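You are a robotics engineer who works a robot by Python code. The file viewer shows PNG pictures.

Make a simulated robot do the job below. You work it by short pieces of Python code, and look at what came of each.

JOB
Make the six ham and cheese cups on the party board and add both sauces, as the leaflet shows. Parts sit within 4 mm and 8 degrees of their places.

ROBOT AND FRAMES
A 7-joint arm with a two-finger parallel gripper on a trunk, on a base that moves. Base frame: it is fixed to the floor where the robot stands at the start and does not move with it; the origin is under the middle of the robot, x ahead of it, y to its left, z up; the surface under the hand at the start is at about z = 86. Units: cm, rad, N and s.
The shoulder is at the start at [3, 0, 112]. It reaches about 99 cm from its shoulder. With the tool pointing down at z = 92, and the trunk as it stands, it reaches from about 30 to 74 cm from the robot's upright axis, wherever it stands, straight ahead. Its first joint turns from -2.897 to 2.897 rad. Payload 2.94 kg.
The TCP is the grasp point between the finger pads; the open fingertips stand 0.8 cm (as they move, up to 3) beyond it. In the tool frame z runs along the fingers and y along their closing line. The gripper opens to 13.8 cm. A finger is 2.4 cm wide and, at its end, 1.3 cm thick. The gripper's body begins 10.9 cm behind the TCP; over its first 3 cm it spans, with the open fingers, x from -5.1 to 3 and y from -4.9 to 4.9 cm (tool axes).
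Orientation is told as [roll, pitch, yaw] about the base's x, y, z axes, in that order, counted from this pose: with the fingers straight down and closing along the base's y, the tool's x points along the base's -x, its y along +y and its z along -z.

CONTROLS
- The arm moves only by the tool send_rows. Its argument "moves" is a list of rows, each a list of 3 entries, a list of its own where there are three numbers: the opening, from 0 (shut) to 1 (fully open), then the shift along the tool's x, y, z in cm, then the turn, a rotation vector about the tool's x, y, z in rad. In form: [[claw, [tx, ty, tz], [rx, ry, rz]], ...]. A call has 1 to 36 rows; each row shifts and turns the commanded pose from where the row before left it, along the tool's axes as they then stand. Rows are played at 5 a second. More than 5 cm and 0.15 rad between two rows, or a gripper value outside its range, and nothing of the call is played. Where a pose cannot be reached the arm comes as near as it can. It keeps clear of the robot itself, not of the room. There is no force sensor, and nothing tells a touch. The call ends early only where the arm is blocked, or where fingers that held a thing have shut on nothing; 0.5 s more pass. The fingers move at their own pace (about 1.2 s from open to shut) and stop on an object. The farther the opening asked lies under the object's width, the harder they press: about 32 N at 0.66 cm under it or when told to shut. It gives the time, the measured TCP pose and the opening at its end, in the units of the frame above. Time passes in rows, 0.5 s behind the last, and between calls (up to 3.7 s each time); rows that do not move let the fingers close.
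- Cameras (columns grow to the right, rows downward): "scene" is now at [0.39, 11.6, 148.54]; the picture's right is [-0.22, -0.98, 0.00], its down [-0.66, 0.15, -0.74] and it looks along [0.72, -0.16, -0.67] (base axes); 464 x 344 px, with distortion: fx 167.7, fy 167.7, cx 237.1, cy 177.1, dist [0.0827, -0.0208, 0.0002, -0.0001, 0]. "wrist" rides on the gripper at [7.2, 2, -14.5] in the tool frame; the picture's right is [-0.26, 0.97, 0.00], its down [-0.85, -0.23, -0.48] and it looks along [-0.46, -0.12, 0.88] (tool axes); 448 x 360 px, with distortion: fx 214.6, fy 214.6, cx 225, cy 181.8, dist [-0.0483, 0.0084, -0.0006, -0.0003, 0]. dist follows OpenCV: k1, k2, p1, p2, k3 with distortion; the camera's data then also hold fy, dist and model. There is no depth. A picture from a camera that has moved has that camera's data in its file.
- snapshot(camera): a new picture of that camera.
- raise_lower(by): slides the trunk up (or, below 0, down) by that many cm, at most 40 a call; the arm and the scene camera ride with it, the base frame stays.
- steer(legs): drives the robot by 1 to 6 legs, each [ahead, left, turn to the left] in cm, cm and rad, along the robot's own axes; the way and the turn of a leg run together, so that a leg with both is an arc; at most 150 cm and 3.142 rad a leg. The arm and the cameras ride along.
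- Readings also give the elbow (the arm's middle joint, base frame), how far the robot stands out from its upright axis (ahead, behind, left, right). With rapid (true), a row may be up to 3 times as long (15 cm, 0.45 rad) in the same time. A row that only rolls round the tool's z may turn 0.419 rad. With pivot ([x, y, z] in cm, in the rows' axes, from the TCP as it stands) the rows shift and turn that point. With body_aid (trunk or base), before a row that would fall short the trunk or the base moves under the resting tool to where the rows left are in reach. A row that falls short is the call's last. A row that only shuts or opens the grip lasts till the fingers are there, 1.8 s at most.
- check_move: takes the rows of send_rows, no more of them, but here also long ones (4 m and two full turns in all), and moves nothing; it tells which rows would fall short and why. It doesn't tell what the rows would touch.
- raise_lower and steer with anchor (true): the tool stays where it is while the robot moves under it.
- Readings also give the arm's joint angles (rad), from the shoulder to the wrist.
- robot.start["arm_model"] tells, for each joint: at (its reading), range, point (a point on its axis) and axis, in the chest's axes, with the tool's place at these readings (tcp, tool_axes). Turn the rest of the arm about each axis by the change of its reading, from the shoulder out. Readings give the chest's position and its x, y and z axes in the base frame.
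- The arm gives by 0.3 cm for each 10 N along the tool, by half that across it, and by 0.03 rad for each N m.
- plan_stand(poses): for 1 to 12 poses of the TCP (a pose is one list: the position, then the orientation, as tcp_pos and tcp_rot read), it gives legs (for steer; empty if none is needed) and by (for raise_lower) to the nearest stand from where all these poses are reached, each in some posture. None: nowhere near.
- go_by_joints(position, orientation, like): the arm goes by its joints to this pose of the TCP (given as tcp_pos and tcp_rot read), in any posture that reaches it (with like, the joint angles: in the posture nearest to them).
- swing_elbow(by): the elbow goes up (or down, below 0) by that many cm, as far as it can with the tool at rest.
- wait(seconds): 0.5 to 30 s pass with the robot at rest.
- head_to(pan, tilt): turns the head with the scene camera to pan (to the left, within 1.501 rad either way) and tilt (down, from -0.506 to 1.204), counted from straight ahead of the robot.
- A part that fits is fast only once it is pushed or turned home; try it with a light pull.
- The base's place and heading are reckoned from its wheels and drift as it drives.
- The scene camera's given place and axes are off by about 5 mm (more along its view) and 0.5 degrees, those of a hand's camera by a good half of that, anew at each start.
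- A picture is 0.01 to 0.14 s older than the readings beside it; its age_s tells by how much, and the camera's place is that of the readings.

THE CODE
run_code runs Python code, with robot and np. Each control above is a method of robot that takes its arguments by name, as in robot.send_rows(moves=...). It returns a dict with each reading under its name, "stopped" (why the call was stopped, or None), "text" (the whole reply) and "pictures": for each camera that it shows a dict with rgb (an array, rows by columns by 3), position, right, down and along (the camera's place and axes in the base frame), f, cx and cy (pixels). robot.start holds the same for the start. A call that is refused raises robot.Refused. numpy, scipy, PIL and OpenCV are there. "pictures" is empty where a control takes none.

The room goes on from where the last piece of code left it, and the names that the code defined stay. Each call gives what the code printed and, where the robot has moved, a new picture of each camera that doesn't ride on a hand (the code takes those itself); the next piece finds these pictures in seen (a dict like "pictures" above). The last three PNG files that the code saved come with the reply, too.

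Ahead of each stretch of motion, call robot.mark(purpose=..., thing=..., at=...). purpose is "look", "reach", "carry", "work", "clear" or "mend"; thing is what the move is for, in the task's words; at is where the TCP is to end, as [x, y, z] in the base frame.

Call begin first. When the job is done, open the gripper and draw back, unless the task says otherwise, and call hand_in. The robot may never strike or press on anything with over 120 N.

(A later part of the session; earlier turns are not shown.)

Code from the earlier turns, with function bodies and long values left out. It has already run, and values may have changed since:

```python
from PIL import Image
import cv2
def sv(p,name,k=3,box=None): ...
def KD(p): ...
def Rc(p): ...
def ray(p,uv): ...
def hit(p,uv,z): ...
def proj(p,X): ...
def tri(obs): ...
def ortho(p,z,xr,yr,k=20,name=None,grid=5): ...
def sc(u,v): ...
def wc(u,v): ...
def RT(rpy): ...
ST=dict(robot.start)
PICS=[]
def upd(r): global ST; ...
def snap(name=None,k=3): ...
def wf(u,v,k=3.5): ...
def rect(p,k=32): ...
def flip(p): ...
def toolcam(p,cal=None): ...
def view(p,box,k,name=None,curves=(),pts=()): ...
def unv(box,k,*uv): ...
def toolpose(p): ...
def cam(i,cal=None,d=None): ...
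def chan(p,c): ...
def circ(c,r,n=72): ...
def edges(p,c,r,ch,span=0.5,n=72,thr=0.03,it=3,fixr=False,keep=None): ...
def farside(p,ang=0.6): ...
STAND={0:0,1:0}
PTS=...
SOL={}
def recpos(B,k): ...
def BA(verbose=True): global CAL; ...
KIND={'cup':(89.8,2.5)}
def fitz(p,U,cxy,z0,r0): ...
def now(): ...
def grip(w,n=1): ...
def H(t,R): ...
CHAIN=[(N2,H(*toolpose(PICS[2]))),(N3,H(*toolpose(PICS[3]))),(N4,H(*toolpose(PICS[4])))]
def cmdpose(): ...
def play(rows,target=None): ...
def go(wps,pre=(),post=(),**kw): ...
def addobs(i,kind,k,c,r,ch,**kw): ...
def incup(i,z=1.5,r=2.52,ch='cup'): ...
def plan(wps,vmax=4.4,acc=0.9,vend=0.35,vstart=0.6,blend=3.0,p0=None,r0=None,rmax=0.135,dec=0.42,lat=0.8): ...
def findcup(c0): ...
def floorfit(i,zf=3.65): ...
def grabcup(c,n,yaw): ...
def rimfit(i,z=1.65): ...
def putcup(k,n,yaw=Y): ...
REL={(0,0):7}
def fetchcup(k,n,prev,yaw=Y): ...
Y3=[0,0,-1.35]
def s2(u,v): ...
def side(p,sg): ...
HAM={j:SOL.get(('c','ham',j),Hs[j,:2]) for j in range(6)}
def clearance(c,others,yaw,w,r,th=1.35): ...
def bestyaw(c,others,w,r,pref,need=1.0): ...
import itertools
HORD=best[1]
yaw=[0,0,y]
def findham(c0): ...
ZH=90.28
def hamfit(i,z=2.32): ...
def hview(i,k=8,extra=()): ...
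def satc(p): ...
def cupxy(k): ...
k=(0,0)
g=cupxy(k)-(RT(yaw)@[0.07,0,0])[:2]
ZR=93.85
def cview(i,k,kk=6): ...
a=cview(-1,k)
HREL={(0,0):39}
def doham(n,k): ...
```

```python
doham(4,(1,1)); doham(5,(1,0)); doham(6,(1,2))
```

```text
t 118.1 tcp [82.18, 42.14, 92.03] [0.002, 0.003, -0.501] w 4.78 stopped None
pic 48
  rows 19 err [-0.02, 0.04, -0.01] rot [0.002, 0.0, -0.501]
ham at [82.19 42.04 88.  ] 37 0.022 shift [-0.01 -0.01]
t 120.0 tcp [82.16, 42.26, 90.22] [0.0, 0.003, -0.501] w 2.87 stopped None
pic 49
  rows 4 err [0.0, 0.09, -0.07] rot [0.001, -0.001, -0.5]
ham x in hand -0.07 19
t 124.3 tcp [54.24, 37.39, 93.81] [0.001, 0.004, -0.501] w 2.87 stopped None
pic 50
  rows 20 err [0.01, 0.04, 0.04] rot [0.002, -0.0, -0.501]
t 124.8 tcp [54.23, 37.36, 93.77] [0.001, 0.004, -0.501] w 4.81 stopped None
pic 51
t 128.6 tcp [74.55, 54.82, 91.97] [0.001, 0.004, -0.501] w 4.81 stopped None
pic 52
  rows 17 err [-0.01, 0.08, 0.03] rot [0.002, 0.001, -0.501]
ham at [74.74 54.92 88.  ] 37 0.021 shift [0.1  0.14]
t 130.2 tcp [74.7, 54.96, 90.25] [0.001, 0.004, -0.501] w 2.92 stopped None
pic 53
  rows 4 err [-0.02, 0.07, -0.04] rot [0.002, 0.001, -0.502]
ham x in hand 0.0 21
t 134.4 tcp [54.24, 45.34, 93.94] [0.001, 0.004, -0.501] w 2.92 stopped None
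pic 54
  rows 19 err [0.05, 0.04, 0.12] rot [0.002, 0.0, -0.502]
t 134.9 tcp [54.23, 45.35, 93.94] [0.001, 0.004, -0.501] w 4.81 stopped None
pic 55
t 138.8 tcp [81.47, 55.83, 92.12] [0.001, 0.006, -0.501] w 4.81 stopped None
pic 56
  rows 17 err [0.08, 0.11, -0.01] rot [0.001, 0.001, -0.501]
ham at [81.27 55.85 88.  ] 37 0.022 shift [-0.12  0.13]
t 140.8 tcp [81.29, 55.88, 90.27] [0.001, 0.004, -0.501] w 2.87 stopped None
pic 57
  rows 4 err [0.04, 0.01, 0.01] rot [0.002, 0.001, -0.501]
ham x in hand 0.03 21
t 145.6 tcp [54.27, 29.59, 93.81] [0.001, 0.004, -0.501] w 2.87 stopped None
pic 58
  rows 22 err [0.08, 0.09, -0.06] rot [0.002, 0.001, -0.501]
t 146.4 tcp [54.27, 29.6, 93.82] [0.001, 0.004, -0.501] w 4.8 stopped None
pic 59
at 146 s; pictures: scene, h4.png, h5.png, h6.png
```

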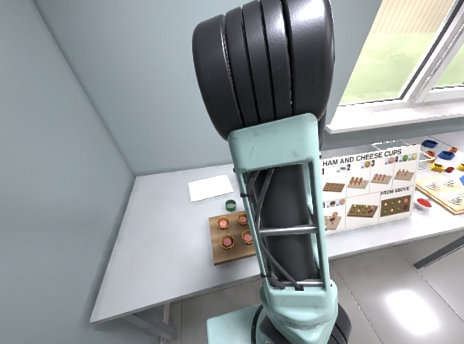

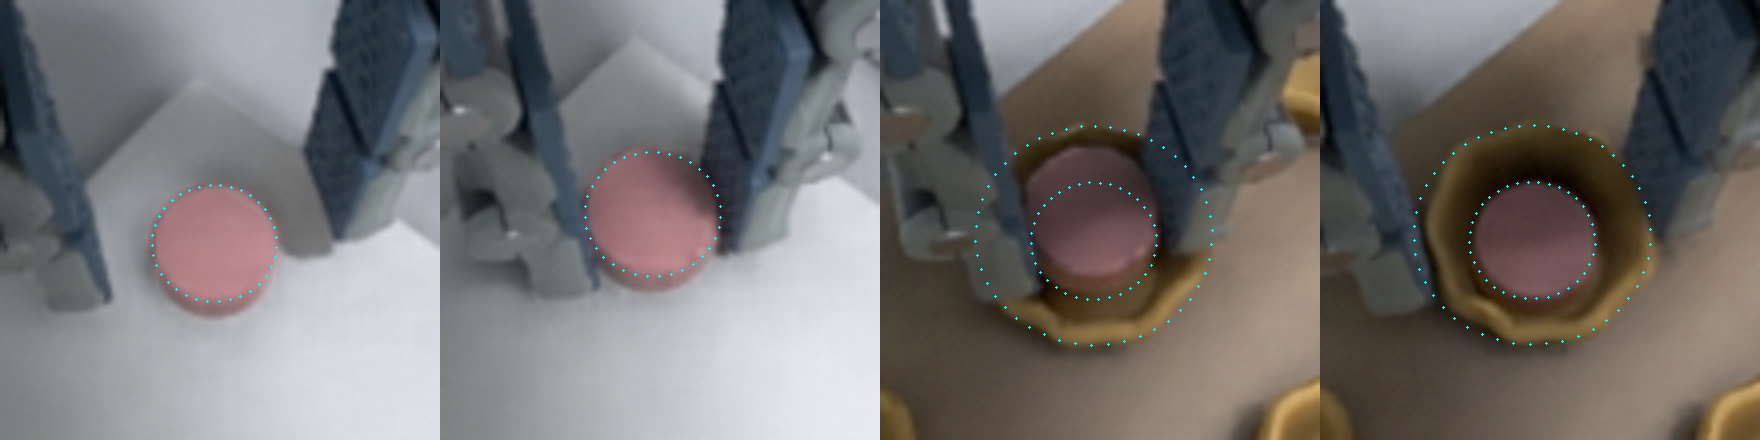

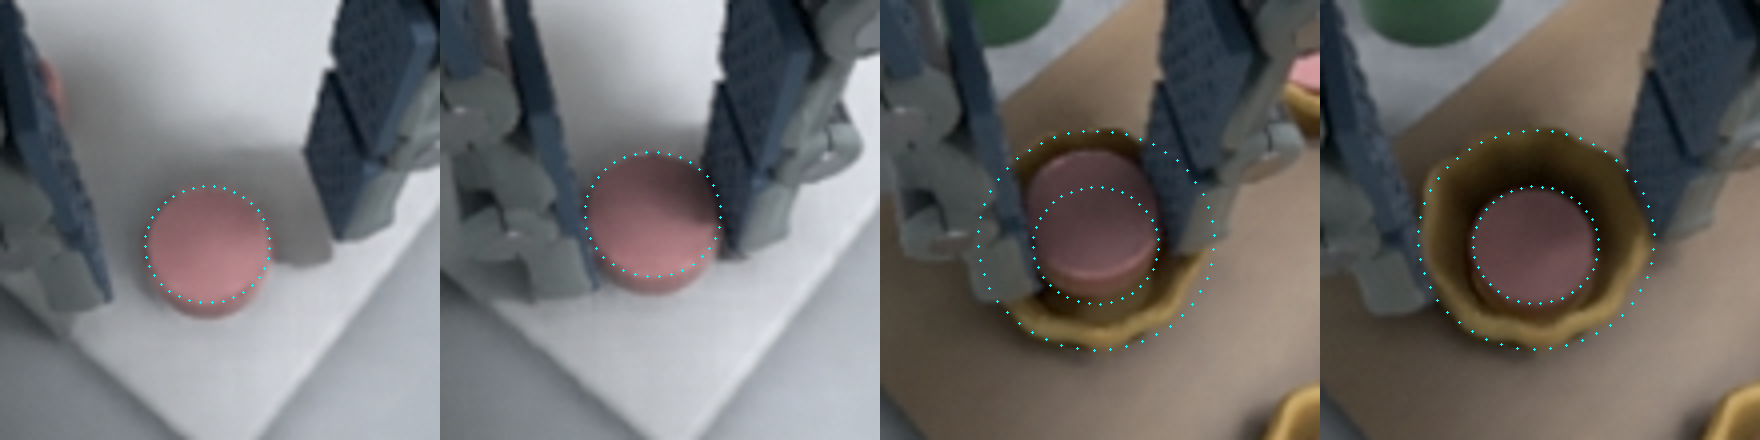

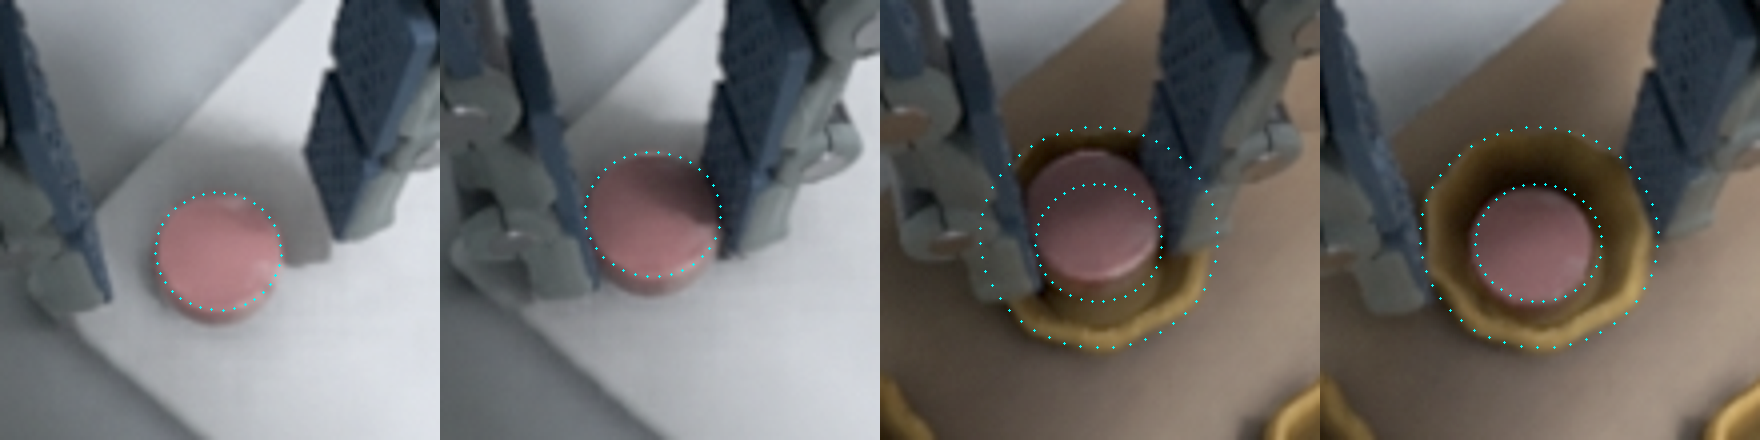

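```python
for z in (90,85,80,70): print(z,hit(cam(5),[wf(1475,1100),wf(1300,860),wf(1355,800)],z).tolist())
t=cmdpose()[0]
robot.mark(purpose='reach',thing='cheese ball 1',at=[77.5,-15,106])
go([([t[0],t[1],97.2],None,None),([74.5,26,98],Y3,8.0)],blend=[2.5])
r=upd(robot.raise_lower(by=8)); print(r['text'])
snap(); sv(flip(PICS[-1]),'w.png',3)
```

```text
90 [[28.984915993529306, 46.04862682884157, 90.0], [33.418617710924664, 42.8349714547804, 90.0], [32.4957561246819, 40.676940121422845, 90.0]]
85 [[25.21988707424906, 44.45825752046457, 85.0], [30.885381734926582, 40.35176851341943, 85.0], [29.706126177682123, 37.59418223991285, 85.0]]
80 [[21.45485815496881, 42.86788821208757, 80.0], [28.352145758928497, 37.868565572058465, 80.0], [26.91649623068235, 34.51142435840285, 80.0]]
70 [[13.924800316408312, 39.68714959533358, 70.0], [23.28567380693233, 32.902159689336536, 70.0], [21.337236336682796, 28.345908595382856, 70.0]]
t 150.1 tcp [74.42, 26.11, 97.94] [-0.004, -0.002, -1.351] w 8.04 stopped None
pic 60
  rows 16 err [-0.11, 0.12, -0.04] rot [-0.004, -0.002, -1.35]
t 151.6 tcp [74.55, 26.21, 105.96] [-0.004, 0.0, -1.348] w 8.04 stopped None
t: 151.6
tcp_pos: [74.55, 26.21, 105.96]
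tcp_rot: [-0.004, 0.0, -1.348]
gripper_width: 8.04
joint angles: [-0.379, 0.85, -0.955, 1.422, 0.703, 1.234, 0.7]
elbow: [46.26, 44.92, 142.24]
trunk travel left (down, up): [-42.0, 3.4]
robot x, y, heading: [15.84, 37.33, -0.004]
stands out: [65.0, 28.3, 28.3, 28.3]
chest position: [15.79, 37.04, 119.89]
chest axes: [[1.0, -0.002, 0.0], [0.002, 1.0, 0.0], [0.0, 0.0, 1.0]]
head pan, tilt: [-0.223, 0.737]
pic 61
at 152 s; pictures: scene, w.png
```

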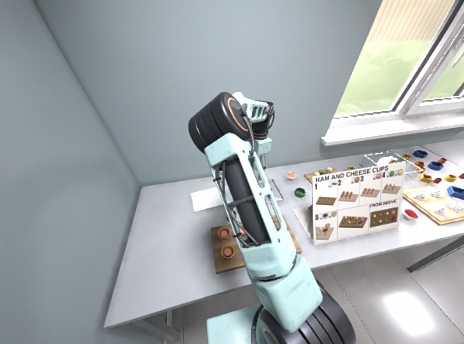

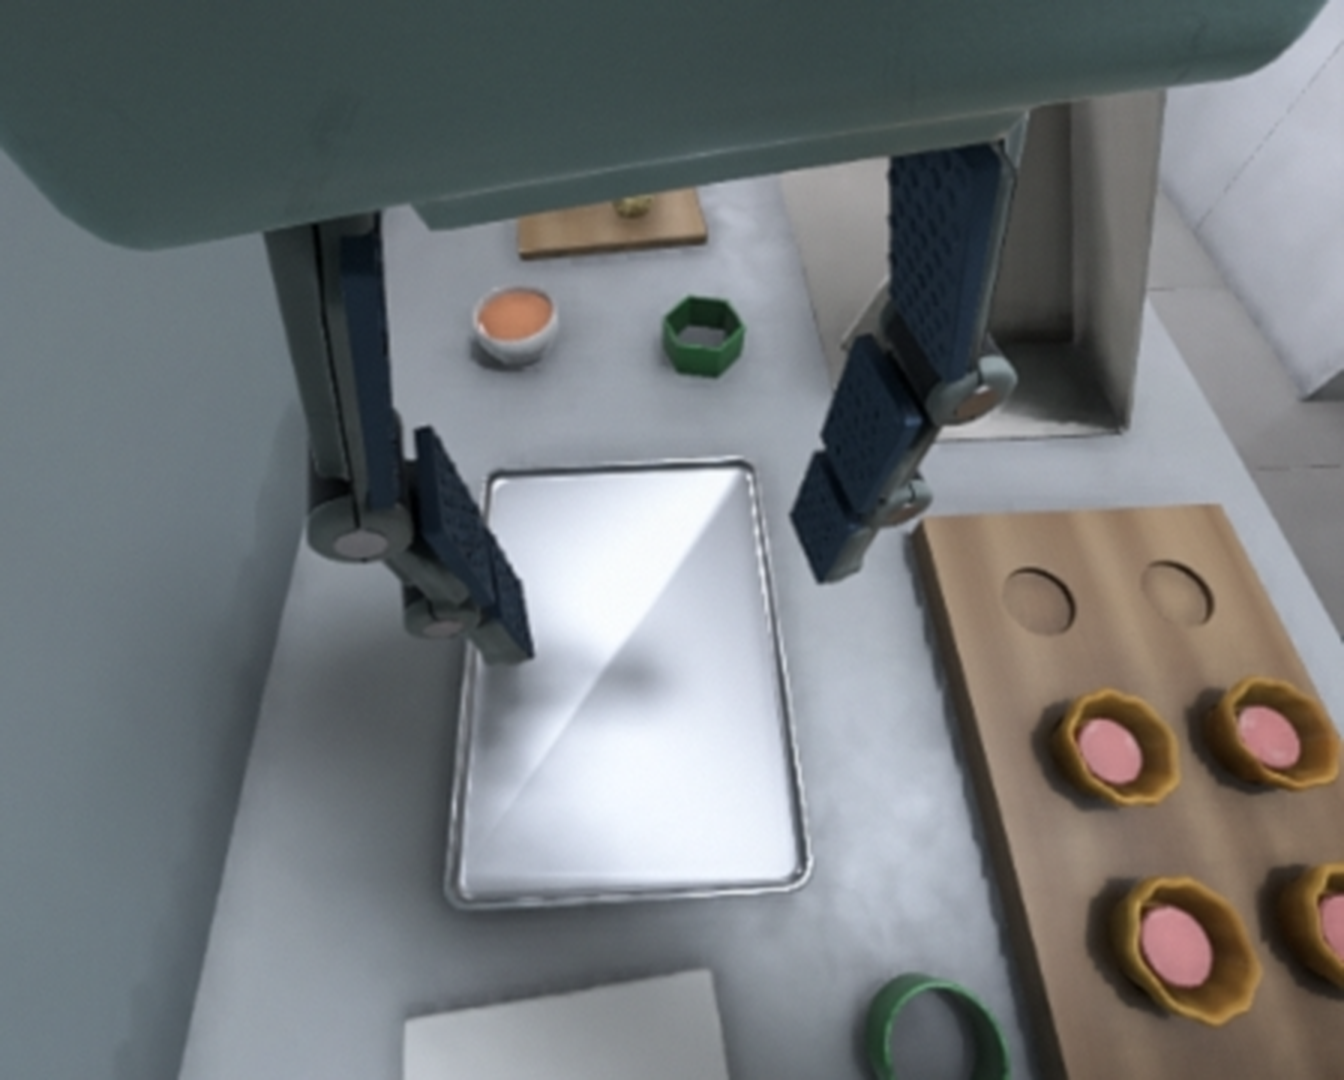

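```python
S3=seen['scene']; sv(S3,'s.png',9,(275,145,435,235))
for k in [(0,3),(1,3)]: addobs(61,'rec',k,recpos(SOL['B'],k),1.98,'lum')
PTS['bfr'].append((61,wf(922,517,3)));PTS['bnr'].append((61,wf(1219,503,3)));PTS['p2'].append((61,wf(711,970,3)));PTS['p1'].append((61,wf(404,1020,3)))
PTS['cb1']=[(29,wf(627,347)),(61,wf(520,254,3))];PTS['cb2']=[(29,wf(877,321)),(61,wf(708,236,3))]
for i in range(2,len(PICS)): STAND[i]=1
BA(False)
robot.mark(purpose='reach',thing='cheese ball 1',at=[77.5,-15,106])
r=upd(robot.steer(legs=[[3.2,-41,0]])); print(r['text'])
p=snap(); M=H(*toolpose(p)); CHAIN[:]=[(M,M)]; sv(flip(p),'w.png',3.5)
```

```text
61 rec (0, 3) [46.24 21.43 88.22] 1.981 69 0.045
61 rec (1, 3) [54.22 21.49 88.22] 1.962 72 0.028
   2 cup (1, 1) 0.095
   22 cb (0, 0) 0.086
   22 cb (0, 1) 0.088
   22 cb (0, 2) 0.117
   23 cb (0, 0) 0.081
   23 cb (1, 0) 0.101
   27 cb (0, 1) 0.081
   27 cb (0, 2) 0.093
   28 cb (1, 1) 0.093
   13 cb (0, 1) 0.08
cal [-0.0527, -0.0503, 0.2215, -0.0023, -0.001, -0.0002] +- [0.058, 0.033, 0.172, 0.001, 0.001, 0.001]
B [50.2609, 33.323, 0.0078, 88.2508, 8.001, 1.9646] +- [0.041, 0.049, 0.002, 0.172, 0.014, 0.007]
tip [1.1535, 0.0421] +- [0.021, 0.038]
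('s', 0) [-0.4792, -0.7745, 0.0121, -0.0027] +- [0.076, 0.081, 0.047, 0.003]
('tz', 0) [0.7035] +- [0.15]
('tz', 1) [2.6864] +- [0.178]
('tz', 2) [2.8984] +- [0.204]
('k', 'cup') [89.3819, 2.5162] +- [0.185, 0.026]
('k', 'ham') [88.0538, 1.4213] +- [0.189, 0.027]
('k', 'cb') [90.5261, 2.6227] +- [0.183, 0.015]
t 155.9 tcp [77.35, -14.57, 105.98] [-0.001, 0.0, -1.353] w 8.04 stopped None
t: 155.9
tcp_pos: [77.35, -14.57, 105.98]
tcp_rot: [-0.001, 0.0, -1.353]
gripper_width: 8.04
joint angles: [-0.379, 0.848, -0.956, 1.422, 0.703, 1.234, 0.702]
elbow: [48.99, 4.25, 142.26]
trunk travel left (down, up): [-41.9, 3.4]
robot x, y, heading: [18.73, -3.64, -0.011]
stands out: [65.0, 28.3, 28.3, 28.3]
chest position: [18.76, -3.41, 119.8]
chest axes: [[1.0, -0.005, -0.0002], [0.005, 1.0, -0.0001], [0.0002, 0.0001, 1.0]]
head pan, tilt: [-0.223, 0.737]
pic 62
at 156 s; pictures: scene, s.png, w.png
```

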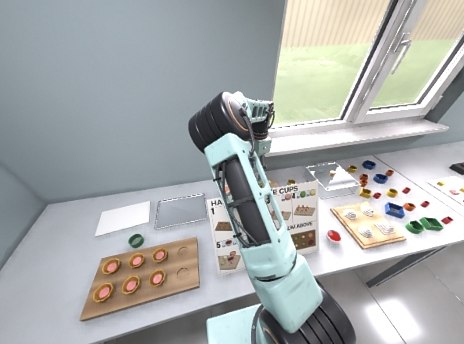

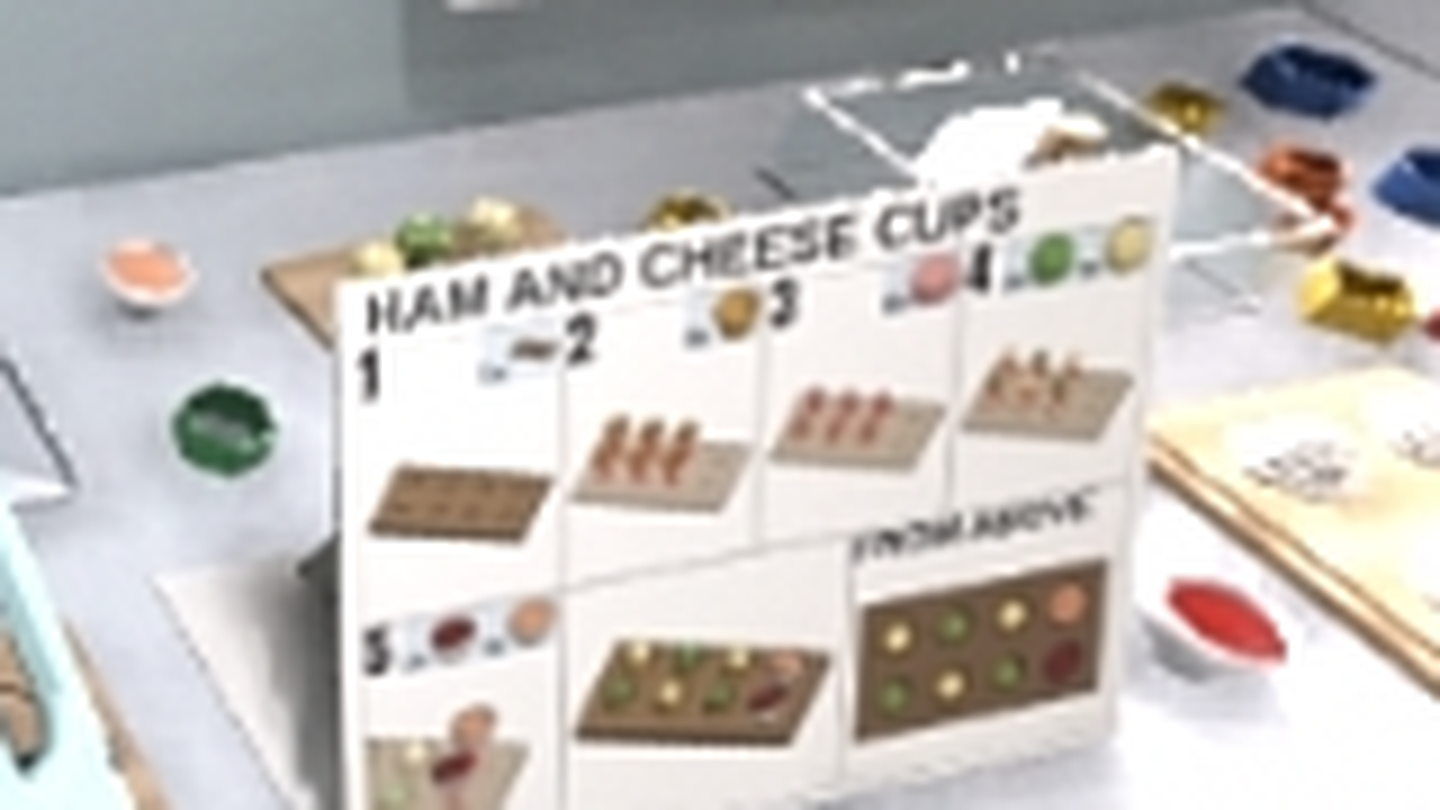

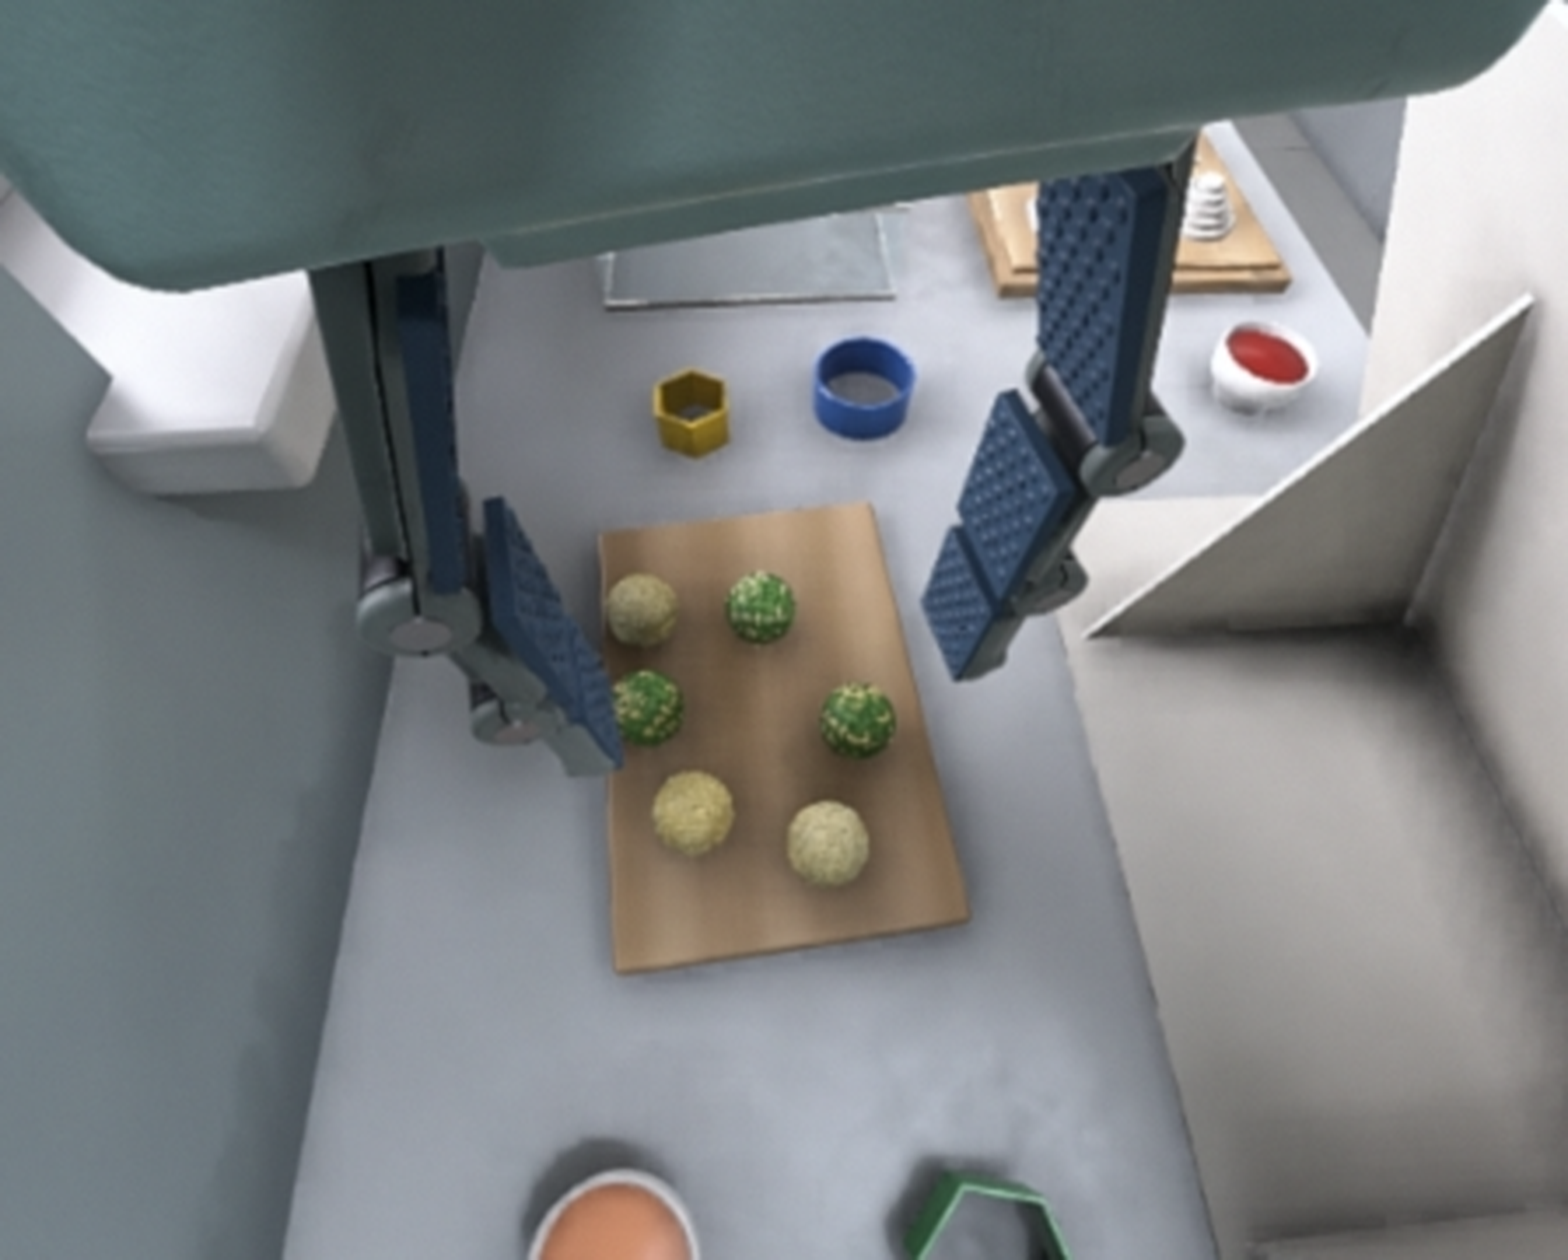

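```python
S4=seen['scene']
def rg(p):
    a=cv2.GaussianBlur(p['rgb'].astype(float),(0,0),0.5); v=(a[...,0]-a[...,1])/(a[...,0]+a[...,1]+6); return np.clip(v,0.02,1)*20
def ballcone(p,c,r,I=None,keep=None,span=0.5,thr=0.5):
    """direction to a ball's centre and its angular radius, from its outline"""
    o=np.array(p['position']); d=np.array(c)-o; D=np.linalg.norm(d); z=d/D; x=np.cross(p['down'],z); x/=np.linalg.norm(x); y=np.cross(z,x); A=np.array([x,y,z])
    q=dict(p); q['position']=np.zeros(3); q['right'],q['down'],q['along']=Rc(p)@A.T
    cc,rr,U,e=edges(q,[0,0,D],r,rg(p) if I is None else I,thr=thr,keep=keep,span=span); v=cc@A; return v/np.linalg.norm(v),np.sin(np.arctan(rr/D)),U,e
p=cam(62); print(SOL['p','cb1'],SOL['p','cb2'],hit(p,[wf(614,972),wf(970,918)],87.1))
BPX={0:(828,843),1:(693,813),2:(858,720),3:(646,708),4:(760,607),5:(642,609)}; COL={0:'yellow',1:'yellow',2:'green',3:'green',4:'green',5:'yellow'}
BALL={};cv=[];CONE={}
for j,u in BPX.items():
    c=hit(p,wf(*u),88.7); v,s_,U,e=ballcone(p,c,1.7); D=(88.7-p['position'][2])/v[2]; BALL[j]=p['position']+v*D; cv.append(U); CONE[j]=[(62,v,s_)]; print(j,COL[j],BALL[j],round(D*s_,3),len(U),round(e,3))
p=cam(29)
for u in [(777,263),(683,255)]:
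    c=hit(p,wf(*u),88.7); v,s_,U,e=ballcone(p,c,1.7); D=(88.7-p['position'][2])/v[2]; print(p['position']+v*D,D*s_)
view(PICS[62],(160,135,290,290),8,'a.png',curves=cv)
view(PICS[29],(170,50,260,110),14,'b.png')
def bestyaw(c,others,w,r,pref,need=1.0):
    ys=[pref]+sorted(np.arange(-2.2,-0.6,0.05),key=lambda y:abs(y-pref))
    for y in ys:
        if clearance(c,others,y,w,r)>=need: return float(y)
    return float(max(ys,key=lambda y:clearance(c,others,y,w,r)))
best=None
for order in itertools.permutations(range(6)):
    y=-1.35;cost=0;L=[]
    for n,j in enumerate(order):
        oth=[BALL[m] for m in order[n+1:]]; y2=bestyaw(BALL[j],oth,5.4,1.72,y); cl=clearance(BALL[j],oth,y2,5.4,1.72); cost+=abs(y2-y)+10*max(0,1-cl); y=y2; L.append((j,round(y,3),round(float(cl),2)))
    if best is None or cost<best[0]-1e-6: best=(cost,L)
print(best); BORD=best[1]
```

```text
[ 84.77 -11.03  85.71] [ 69.49 -12.94  85.41] [[ 84.35  -9.18  87.1 ]
 [ 69.66 -10.54  87.1 ]]
0 yellow [ 75.47 -13.62  88.7 ] 1.714 72 0.043
1 yellow [ 81.03 -15.16  88.7 ] 1.713 72 0.045
2 green [ 73.73 -18.86  88.7 ] 1.761 72 0.036
3 green [ 83.17 -19.95  88.7 ] 1.847 53 0.036
4 green [ 77.81 -24.85  88.7 ] 1.798 72 0.022
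5 yellow [ 83.52 -24.97  88.7 ] 1.758 69 0.079
[ 75.56 -14.49  88.7 ] 1.617887626732468
[ 81.35 -16.39  88.7 ] 1.7722291283119098
(0.5499999999999949, [(2, -1.35, 1.81), (0, -1.05, 1.18), (1, -1.05, 2.47), (3, -1.05, 1.34), (4, -0.8, 1.14), (5, -0.8, 9.0)])
at 156 s; pictures: a.png, b.png
```

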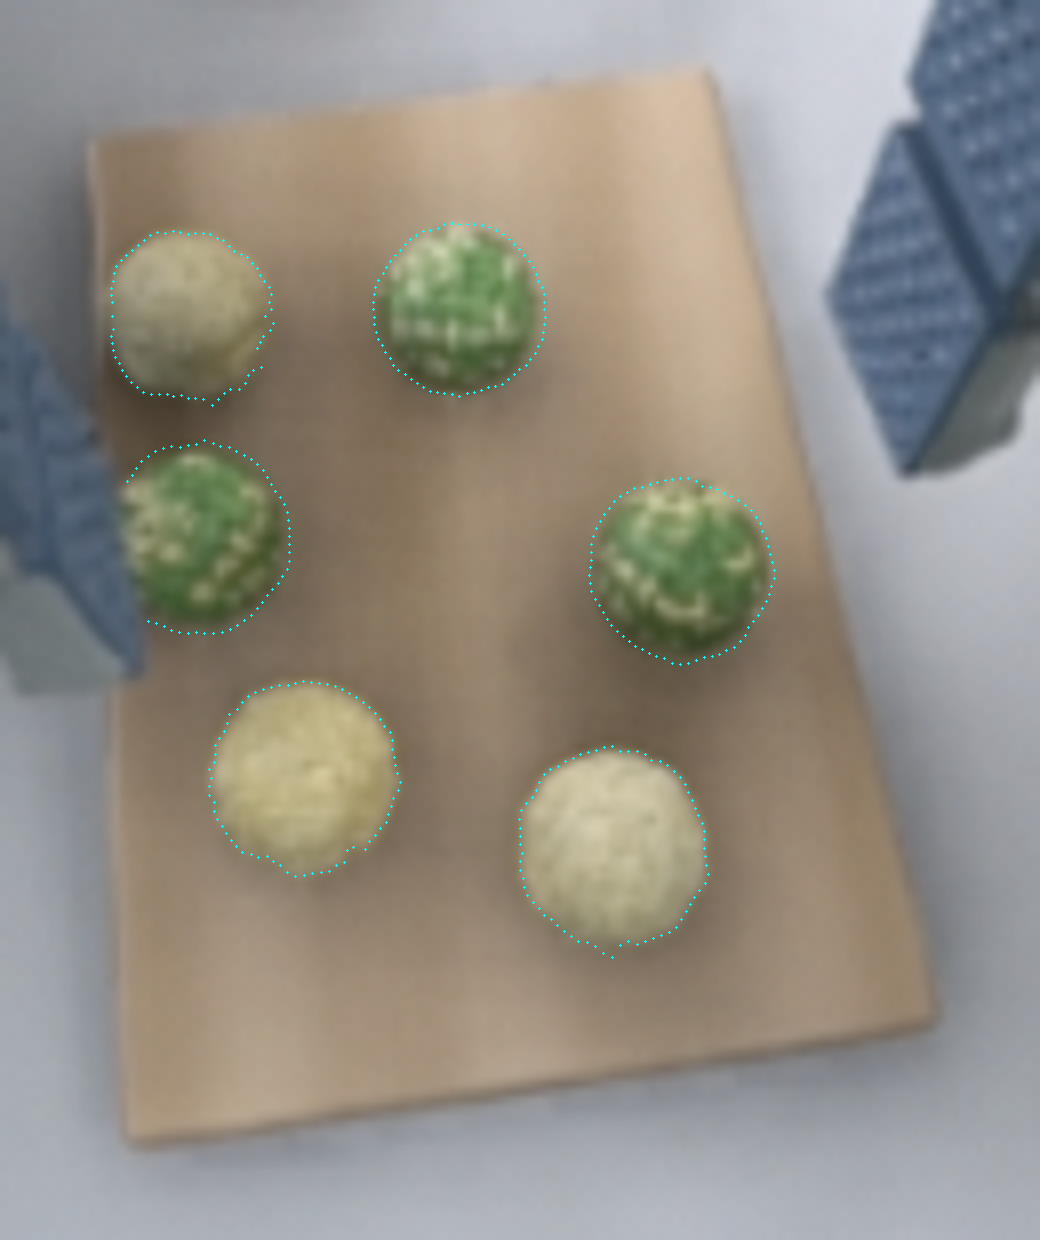

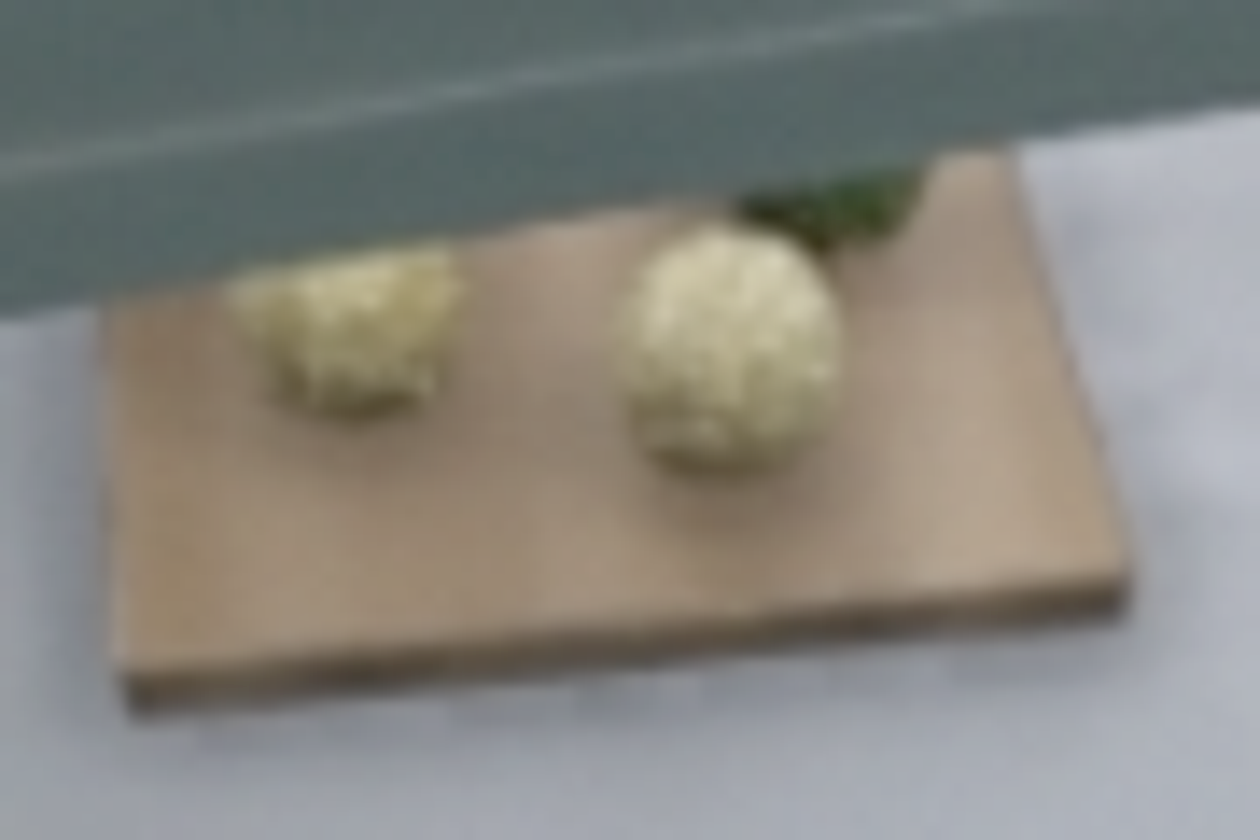

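```python
def rg(p):
    a=cv2.GaussianBlur(p['rgb'].astype(float),(0,0),0.5); v=(a[...,0]-a[...,1])/(a[...,0]+a[...,1]+6); return np.clip(v,-0.06,1)*20
def armclear():
    e=np.array(ST['elbow']); w_=np.array(ST['tcp_pos'])+[0,0,27.2]; sh=np.array(ST['chest position'])+[3,0,0]
    P=np.r_[np.linspace(sh,e,30),np.linspace(e,w_,30)]; Q=np.c_[np.full(60,58.3),np.clip(P[:,1],-33,10),np.full(60,112.3)]
    print('  elbow',e,'arm axis to leaflet top',round(float(np.linalg.norm(P-Q,axis=1).min()),1),'q',ST['joint angles'])
j,y,_=BORD[0]; c=BALL[j]; yaw=[0,0,y]
robot.mark(purpose='reach',thing='green cheese ball 1',at=[c[0],c[1],91.2])
go([([c[0],c[1],97.5],yaw,5.6),([c[0],c[1],94.4],yaw,5.4)],blend=[2.0]); armclear()
def ballobs(js):
    i=len(PICS)-1; cv=[]
    for j in js:
        p=cam(i); v,s_,U,e=ballcone(p,BALL[j],1.7); cv.append(U); v0,s0,_,_=ballcone(cam(62),BALL[j],1.7)
        A=np.zeros((3,3));b=np.zeros(3)
        for o,d in [(p['position'],v),(cam(62)['position'],v0)]: M=np.eye(3)-np.outer(d,d);A+=M;b+=M@o
        X=np.linalg.solve(A,b); print(j,X,'r',round(np.linalg.norm(X-p['position'])*s_,3),round(np.linalg.norm(X-cam(62)['position'])*s0,3),len(U),round(e,3),'angle',round(float(np.arccos(v@v0)),2))
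    return cv
cv=ballobs([0,1,2,4]); view(PICS[-1],(0,0,448,360),3.5,'w.png',curves=cv)
```

```text
t 158.2 tcp [73.74, -18.81, 94.3] [-0.003, 0.002, -1.35] w 5.32 stopped None
pic 63
  rows 9 err [0.03, 0.07, -0.06] rot [-0.001, -0.001, -1.35]
  elbow [ 51.89   2.04 138.9 ] arm axis to leaflet top 16.8 q [-0.278, 0.949, -0.848, 1.602, 0.82, 0.984, 0.503]
0 [ 75.49 -13.53  89.09] r 1.642 1.693 72 0.024 angle 0.17
1 [ 81.02 -15.11  88.75] r 1.691 1.709 71 0.033 angle 0.24
2 [ 73.82 -18.65  89.3 ] r 1.583 1.592 71 0.05 angle 0.1
4 [ 77.88 -24.67  88.9 ] r 1.663 1.624 44 0.046 angle 0.17
at 158 s; pictures: scene, w.png
```

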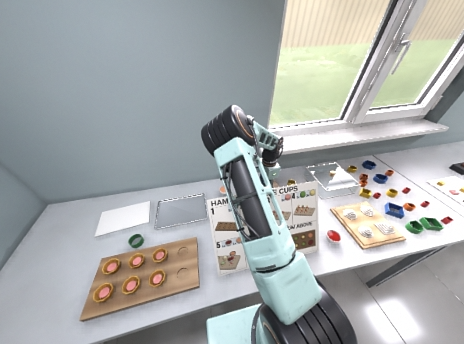

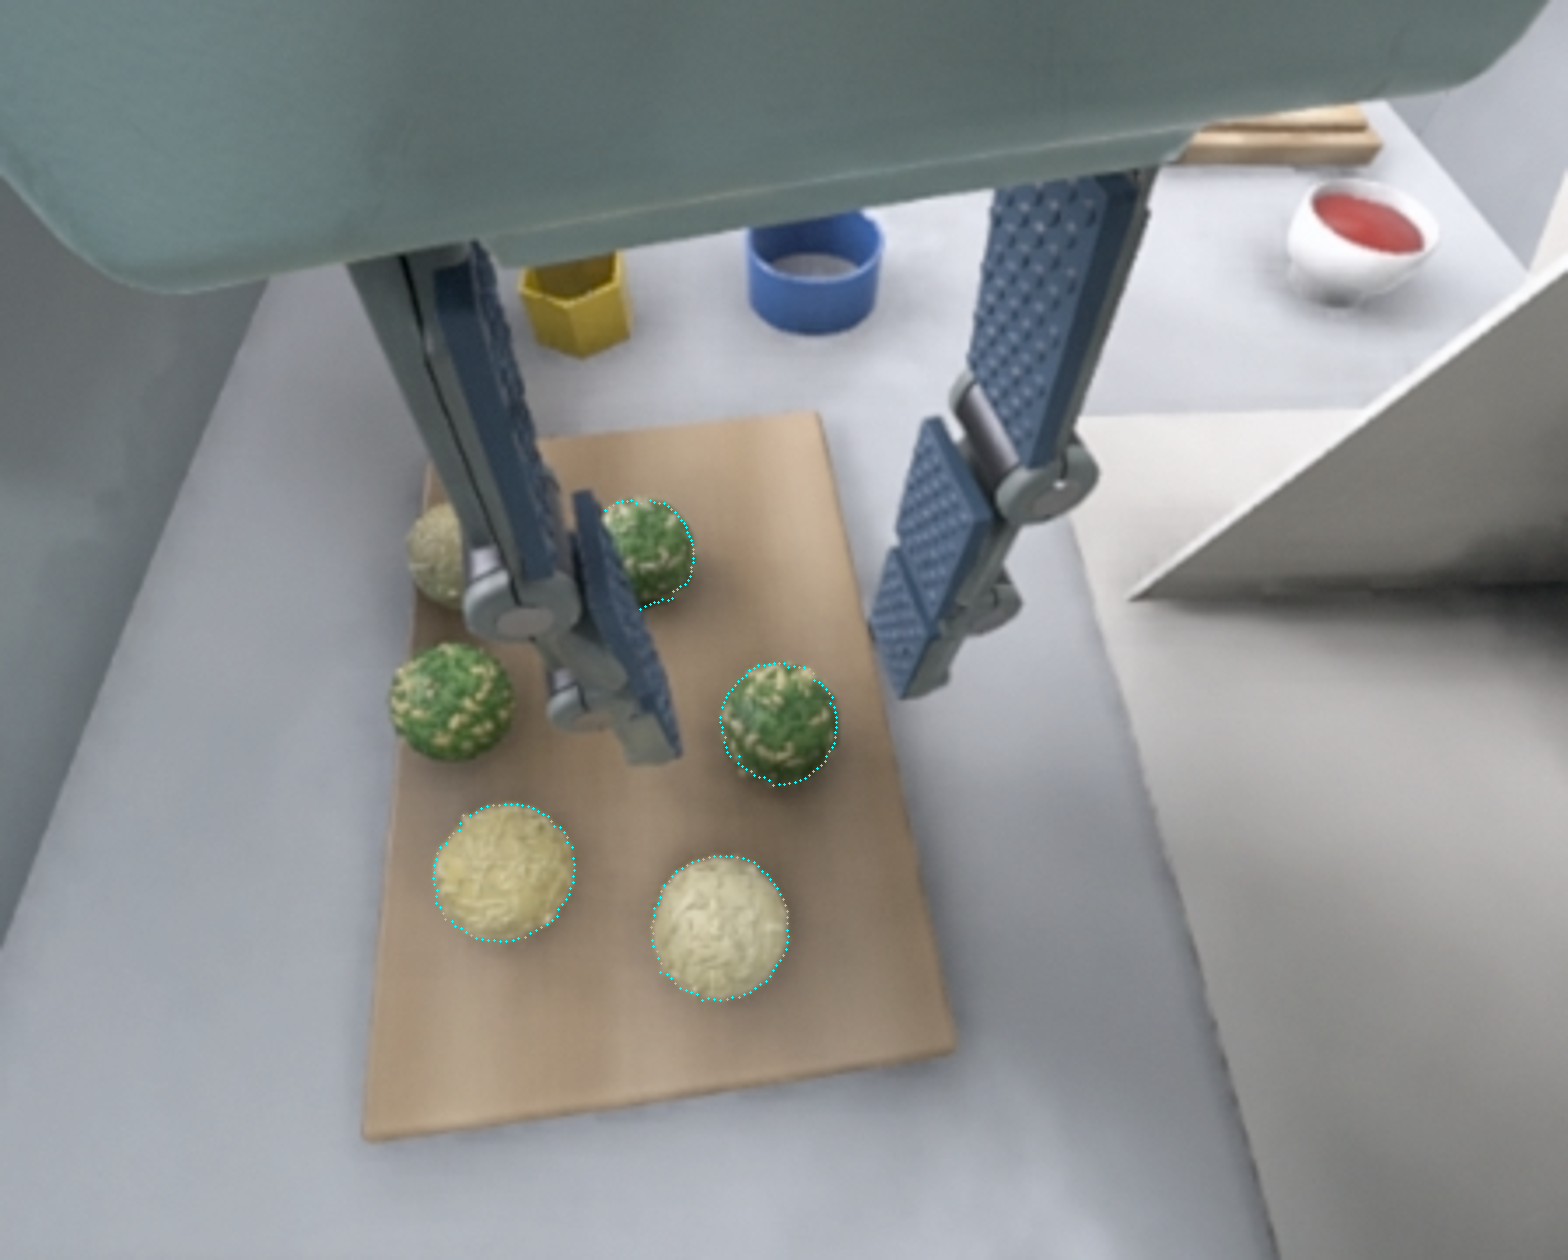

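```python
for a,b in [((614,972),(361,1141)),((970,918),(957,1051)),((869,502),(817,411))]: print(tri([(cam(62),wf(*a)),(cam(63),wf(*b))]))
p=cam(29); b29=(170,50,260,110)
for a,b in [((400,645),(402,686)),((900,596),(898,640))]:
    B_=hit(p,unv(b29,14,*b),86.08); d=ray(p,unv(b29,14,*a))[0]; print('top',p['position']+d*(B_[1]-p['position'][1])/d[1])
def hamch(p):
    a=cv2.GaussianBlur(p['rgb'].astype(float),(0,0),0.4); return -(a[...,2]-0.3*a[...,1])/30
def inview(i,X):
    uv=proj(cam(i),X); f=np.array([447,359])-uv; return f
KIND['hc']=(89.9,1.42); del PTS['cb1'],PTS['cb2']
for i,keys in [(39,[(0,0)]),(43,[(0,1),(0,0)]),(47,[(0,2),(0,1)]),(51,[(1,1),(0,2),(0,1)]),(55,[(1,0),(0,0),(0,1)]),(59,[(1,2),(0,2),(1,1)]),(60,[(1,2)]),(61,[(1,2),(0,2),(1,1)])]:
    for k in keys:
        try: addobs(i,'hc',k,[*cupxy(k),89.9],1.42,hamch(PICS[i]),keep=side(cam(i),1),thr=0.3)
        except Exception as e: print(i,k,'none')
BA(False)
for k in REL: print(k,'cup',SOL['c','cb',k]-recpos(SOL['B'],k)[:2],'ham',SOL['c','hc',k]-recpos(SOL['B'],k)[:2])
```

```text
(array([84.28, -9.14, 87.4 ]), [0.02, 0.02])
(array([ 69.84, -10.48,  87.76]), [0.02, 0.02])
(array([ 71.67, -32.15,  87.01]), [0.06, 0.06])
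top [ 80.57 -10.48  86.84]
top [ 73.24 -11.11  86.89]
39 hc (0, 0) [46.44 45.12 89.9 ] 1.384 37 0.014
43 hc (0, 1) [46.35 37.37 89.9 ] 1.384 37 0.011
43 hc (0, 0) [46.45 45.18 89.9 ] 1.367 37 0.017
47 hc (0, 2) [46.16 29.32 89.9 ] 1.389 37 0.015
47 hc (0, 1) [46.2  37.38 89.9 ] 1.393 37 0.012
51 hc (1, 1) [54.22 37.26 89.9 ] 1.372 37 0.015
51 hc (0, 2) [46.26 29.34 89.9 ] 1.396 37 0.008
51 hc (0, 1) [46.29 37.39 89.9 ] 1.362 37 0.01
55 hc (1, 0) [54.29 45.43 89.9 ] 1.399 37 0.011
55 hc (0, 0) [46.46 45.2  89.9 ] 1.378 37 0.01
55 hc (0, 1) [46.4  37.43 89.9 ] 1.402 37 0.012
59 hc (1, 2) [54.3  29.58 89.9 ] 1.374 37 0.011
59 hc (0, 2) [46.34 29.39 89.9 ] 1.384 37 0.015
59 hc (1, 1) [54.24 37.34 89.9 ] 1.385 37 0.012
60 hc (1, 2) [54.16 29.53 89.9 ] 1.403 37 0.011
61 hc (1, 2) [54.32 29.5  89.9 ] 1.436 37 0.012
61 hc (0, 2) [46.27 29.32 89.9 ] 1.391 37 0.017
61 hc (1, 1) [54.22 37.28 89.9 ] 1.409 37 0.013
   2 cup (1, 1) 0.095
   22 cb (0, 0) 0.086
   22 cb (0, 1) 0.088
   22 cb (0, 2) 0.117
   23 cb (0, 0) 0.081
   23 cb (1, 0) 0.101
   27 cb (0, 1) 0.081
   27 cb (0, 2) 0.093
   28 cb (1, 1) 0.093
   13 cb (0, 1) 0.08
cal [-0.0396, -0.0519, 0.1996, -0.0024, -0.0011, -0.0004] +- [0.054, 0.032, 0.167, 0.001, 0.001, 0.001]
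B [50.2522, 33.3387, 0.0077, 88.2699, 8.0012, 1.9646] +- [0.04, 0.045, 0.002, 0.168, 0.014, 0.007]
tip [1.155, 0.0508] +- [0.021, 0.037]
('s', 0) [-0.4774, -0.7663, 0.0105, -0.0027] +- [0.075, 0.078, 0.046, 0.003]
('tz', 0) [0.7055] +- [0.149]
('tz', 1) [2.6986] +- [0.176]
('tz', 2) [2.9113] +- [0.202]
('k', 'cup') [89.3968, 2.517] +- [0.181, 0.026]
('k', 'ham') [88.0784, 1.4216] +- [0.185, 0.027]
('k', 'cb') [90.5455, 2.6231] +- [0.179, 0.015]
('k', 'hc') [89.9422, 1.3792] +- [0.177, 0.022]
(0, 0) cup [ 0.12 -0.06] ham [ 0.26 -0.12]
(0, 1) cup [0.06 0.04] ham [0.09 0.1 ]
(0, 2) cup [ 0.01 -0.01] ham [-0.02  0.04]
(1, 0) cup [0.1 0. ] ham [0.11 0.04]
(1, 1) cup [-0.   -0.02] ham [-0.03 -0.07]
(1, 2) cup [-0.13  0.1 ] ham [-0.05  0.18]
at 158 s; pictures: none, as the robot has not moved
```

```python
ZB=90.95
def findball(j,z=88.7):
    p=cam(len(PICS)-1); v,s_,U,e=ballcone(p,BALL[j],1.66); D=(z-p['position'][2])/v[2]; X=p['position']+v*D; print('ball',X,'r',round(D*s_,3),len(U),round(e,3),'shift',X-BALL[j]); return X,U
def ballinhand(i,z=2.3):
    T=toolcam(PICS[i]); v,s_,U,e=ballcone(T,[0,0,z],1.65,keep=lambda E,U,c:abs((E[:,:2]-c[:2])@[0.97,-0.24])<1.2,span=0.4); X=T['position']+v*(z-T['position'][2])/v[2]
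    print('  in hand',X,'r',round(np.linalg.norm(X-T['position'])*s_,3),len(U),round(e,3)); return X,U
def ballring(T,c,r,n=40):
    d=np.array(c)-T['position']; z=d/np.linalg.norm(d); x=np.cross(T['down'],z); x/=np.linalg.norm(x); y=np.cross(z,x); t=np.linspace(0,2*np.pi,n,endpoint=False)
    return proj(T,np.array(c)+r*(np.outer(np.cos(t),x)+np.outer(np.sin(t),y)))
c1,_=findball(2); c1=(c1+BALL[2])/2
go([([c1[0],c1[1],ZB],yaw,None)],post=grip(2.8)); armclear()
X,U=ballinhand(len(PICS)-1)
view(PICS[-1],(175,145,275,245),10,'a.png',curves=[U],pts=ballring(toolcam(PICS[-1]),[0,0,2.3],ST['gripper_width']/2,12))
```

```text
ball [ 73.81 -18.84  88.7 ] r 1.633 71 0.05 shift [0.08 0.02 0.  ]
t 160.3 tcp [73.85, -18.9, 90.86] [0.003, -0.002, -1.353] w 3.2 stopped None
pic 64
  rows 5 err [-0.06, -0.09, -0.02] rot [0.001, 0.0, -1.353]
  elbow [ 52.74   1.93 137.73] arm axis to leaflet top 14.8 q [-0.251, 0.995, -0.799, 1.609, 0.86, 0.918, 0.476]
  in hand [0.05 0.09 2.3 ] r 1.687 37 0.067
at 160 s; pictures: scene, a.png
```

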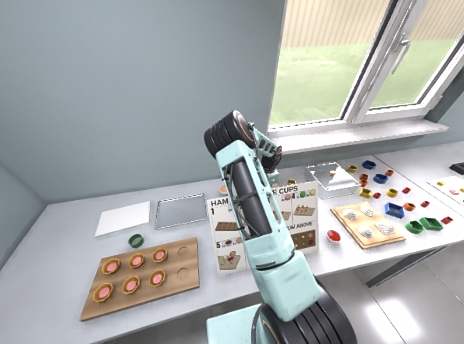

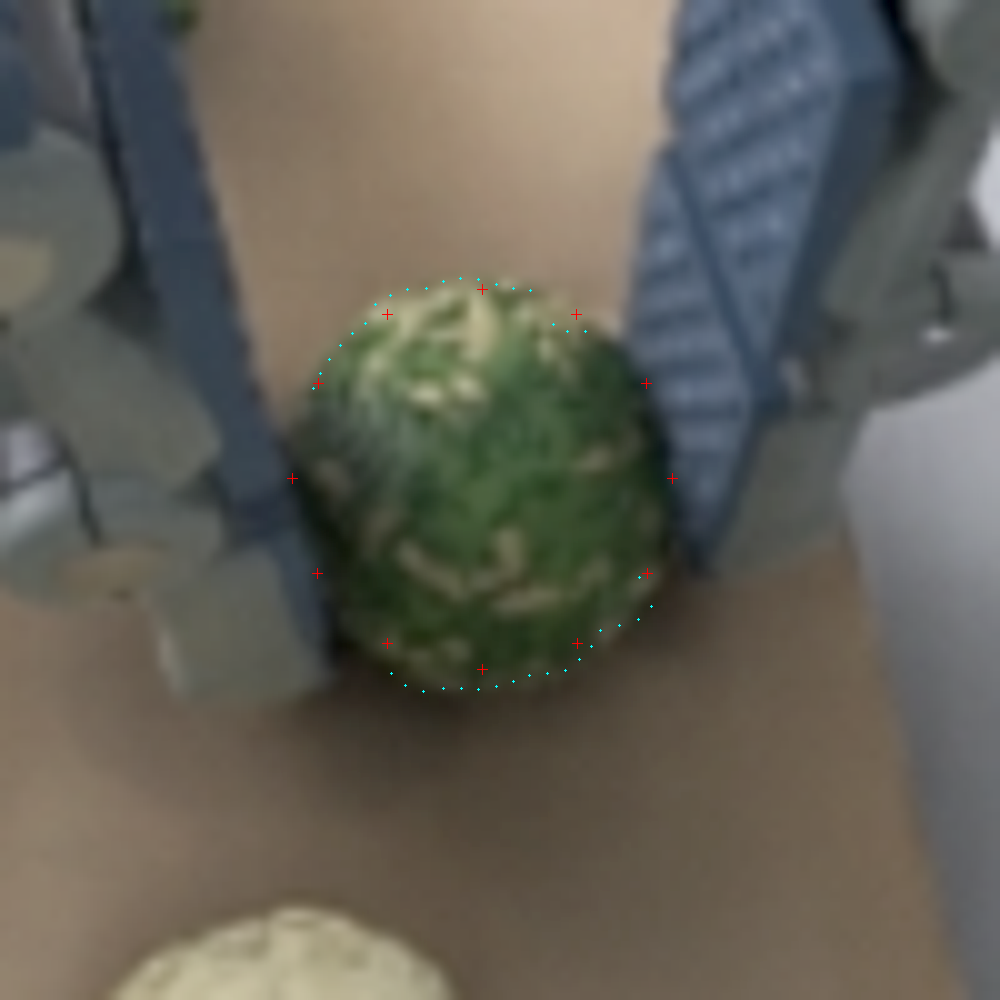

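```python
k=(0,0); t=cmdpose()[0]; g=recpos(SOL['B'],k)[:2]+[0,0.7]; yaw=[0,0,-1.05]
robot.mark(purpose='carry',thing='green cheese ball 1',at=[g[0],g[1],93.95])
go([([t[0],t[1],98],None,None),([73,19,98.5],None,None),([g[0],g[1],98.5],yaw,None),([g[0],g[1],96.3],yaw,None)],blend=[3,12,1.5]); armclear()
ballinhand(len(PICS)-1)
view(PICS[-1],(0,0,448,360),3.5,'w.png',curves=[proj(cam(-1),circ([*SOL['c','hc',kk],89.94],1.38,24)) for kk in REL])
```

```text
t 166.5 tcp [46.14, 45.78, 96.33] [0.0, -0.003, -1.052] w 3.2 stopped None
pic 65
  rows 29 err [-0.07, -0.21, 0.06] rot [-0.001, -0.001, -1.051]
  elbow [ 21.84  26.33 140.11] arm axis to leaflet top 37.3 q [-1.656, 0.913, -0.826, 1.566, 0.756, 1.009, 1.653]
  in hand [ 0.1  -0.02  2.3 ] r 1.66 36 0.058
at 167 s; pictures: scene, w.png
```

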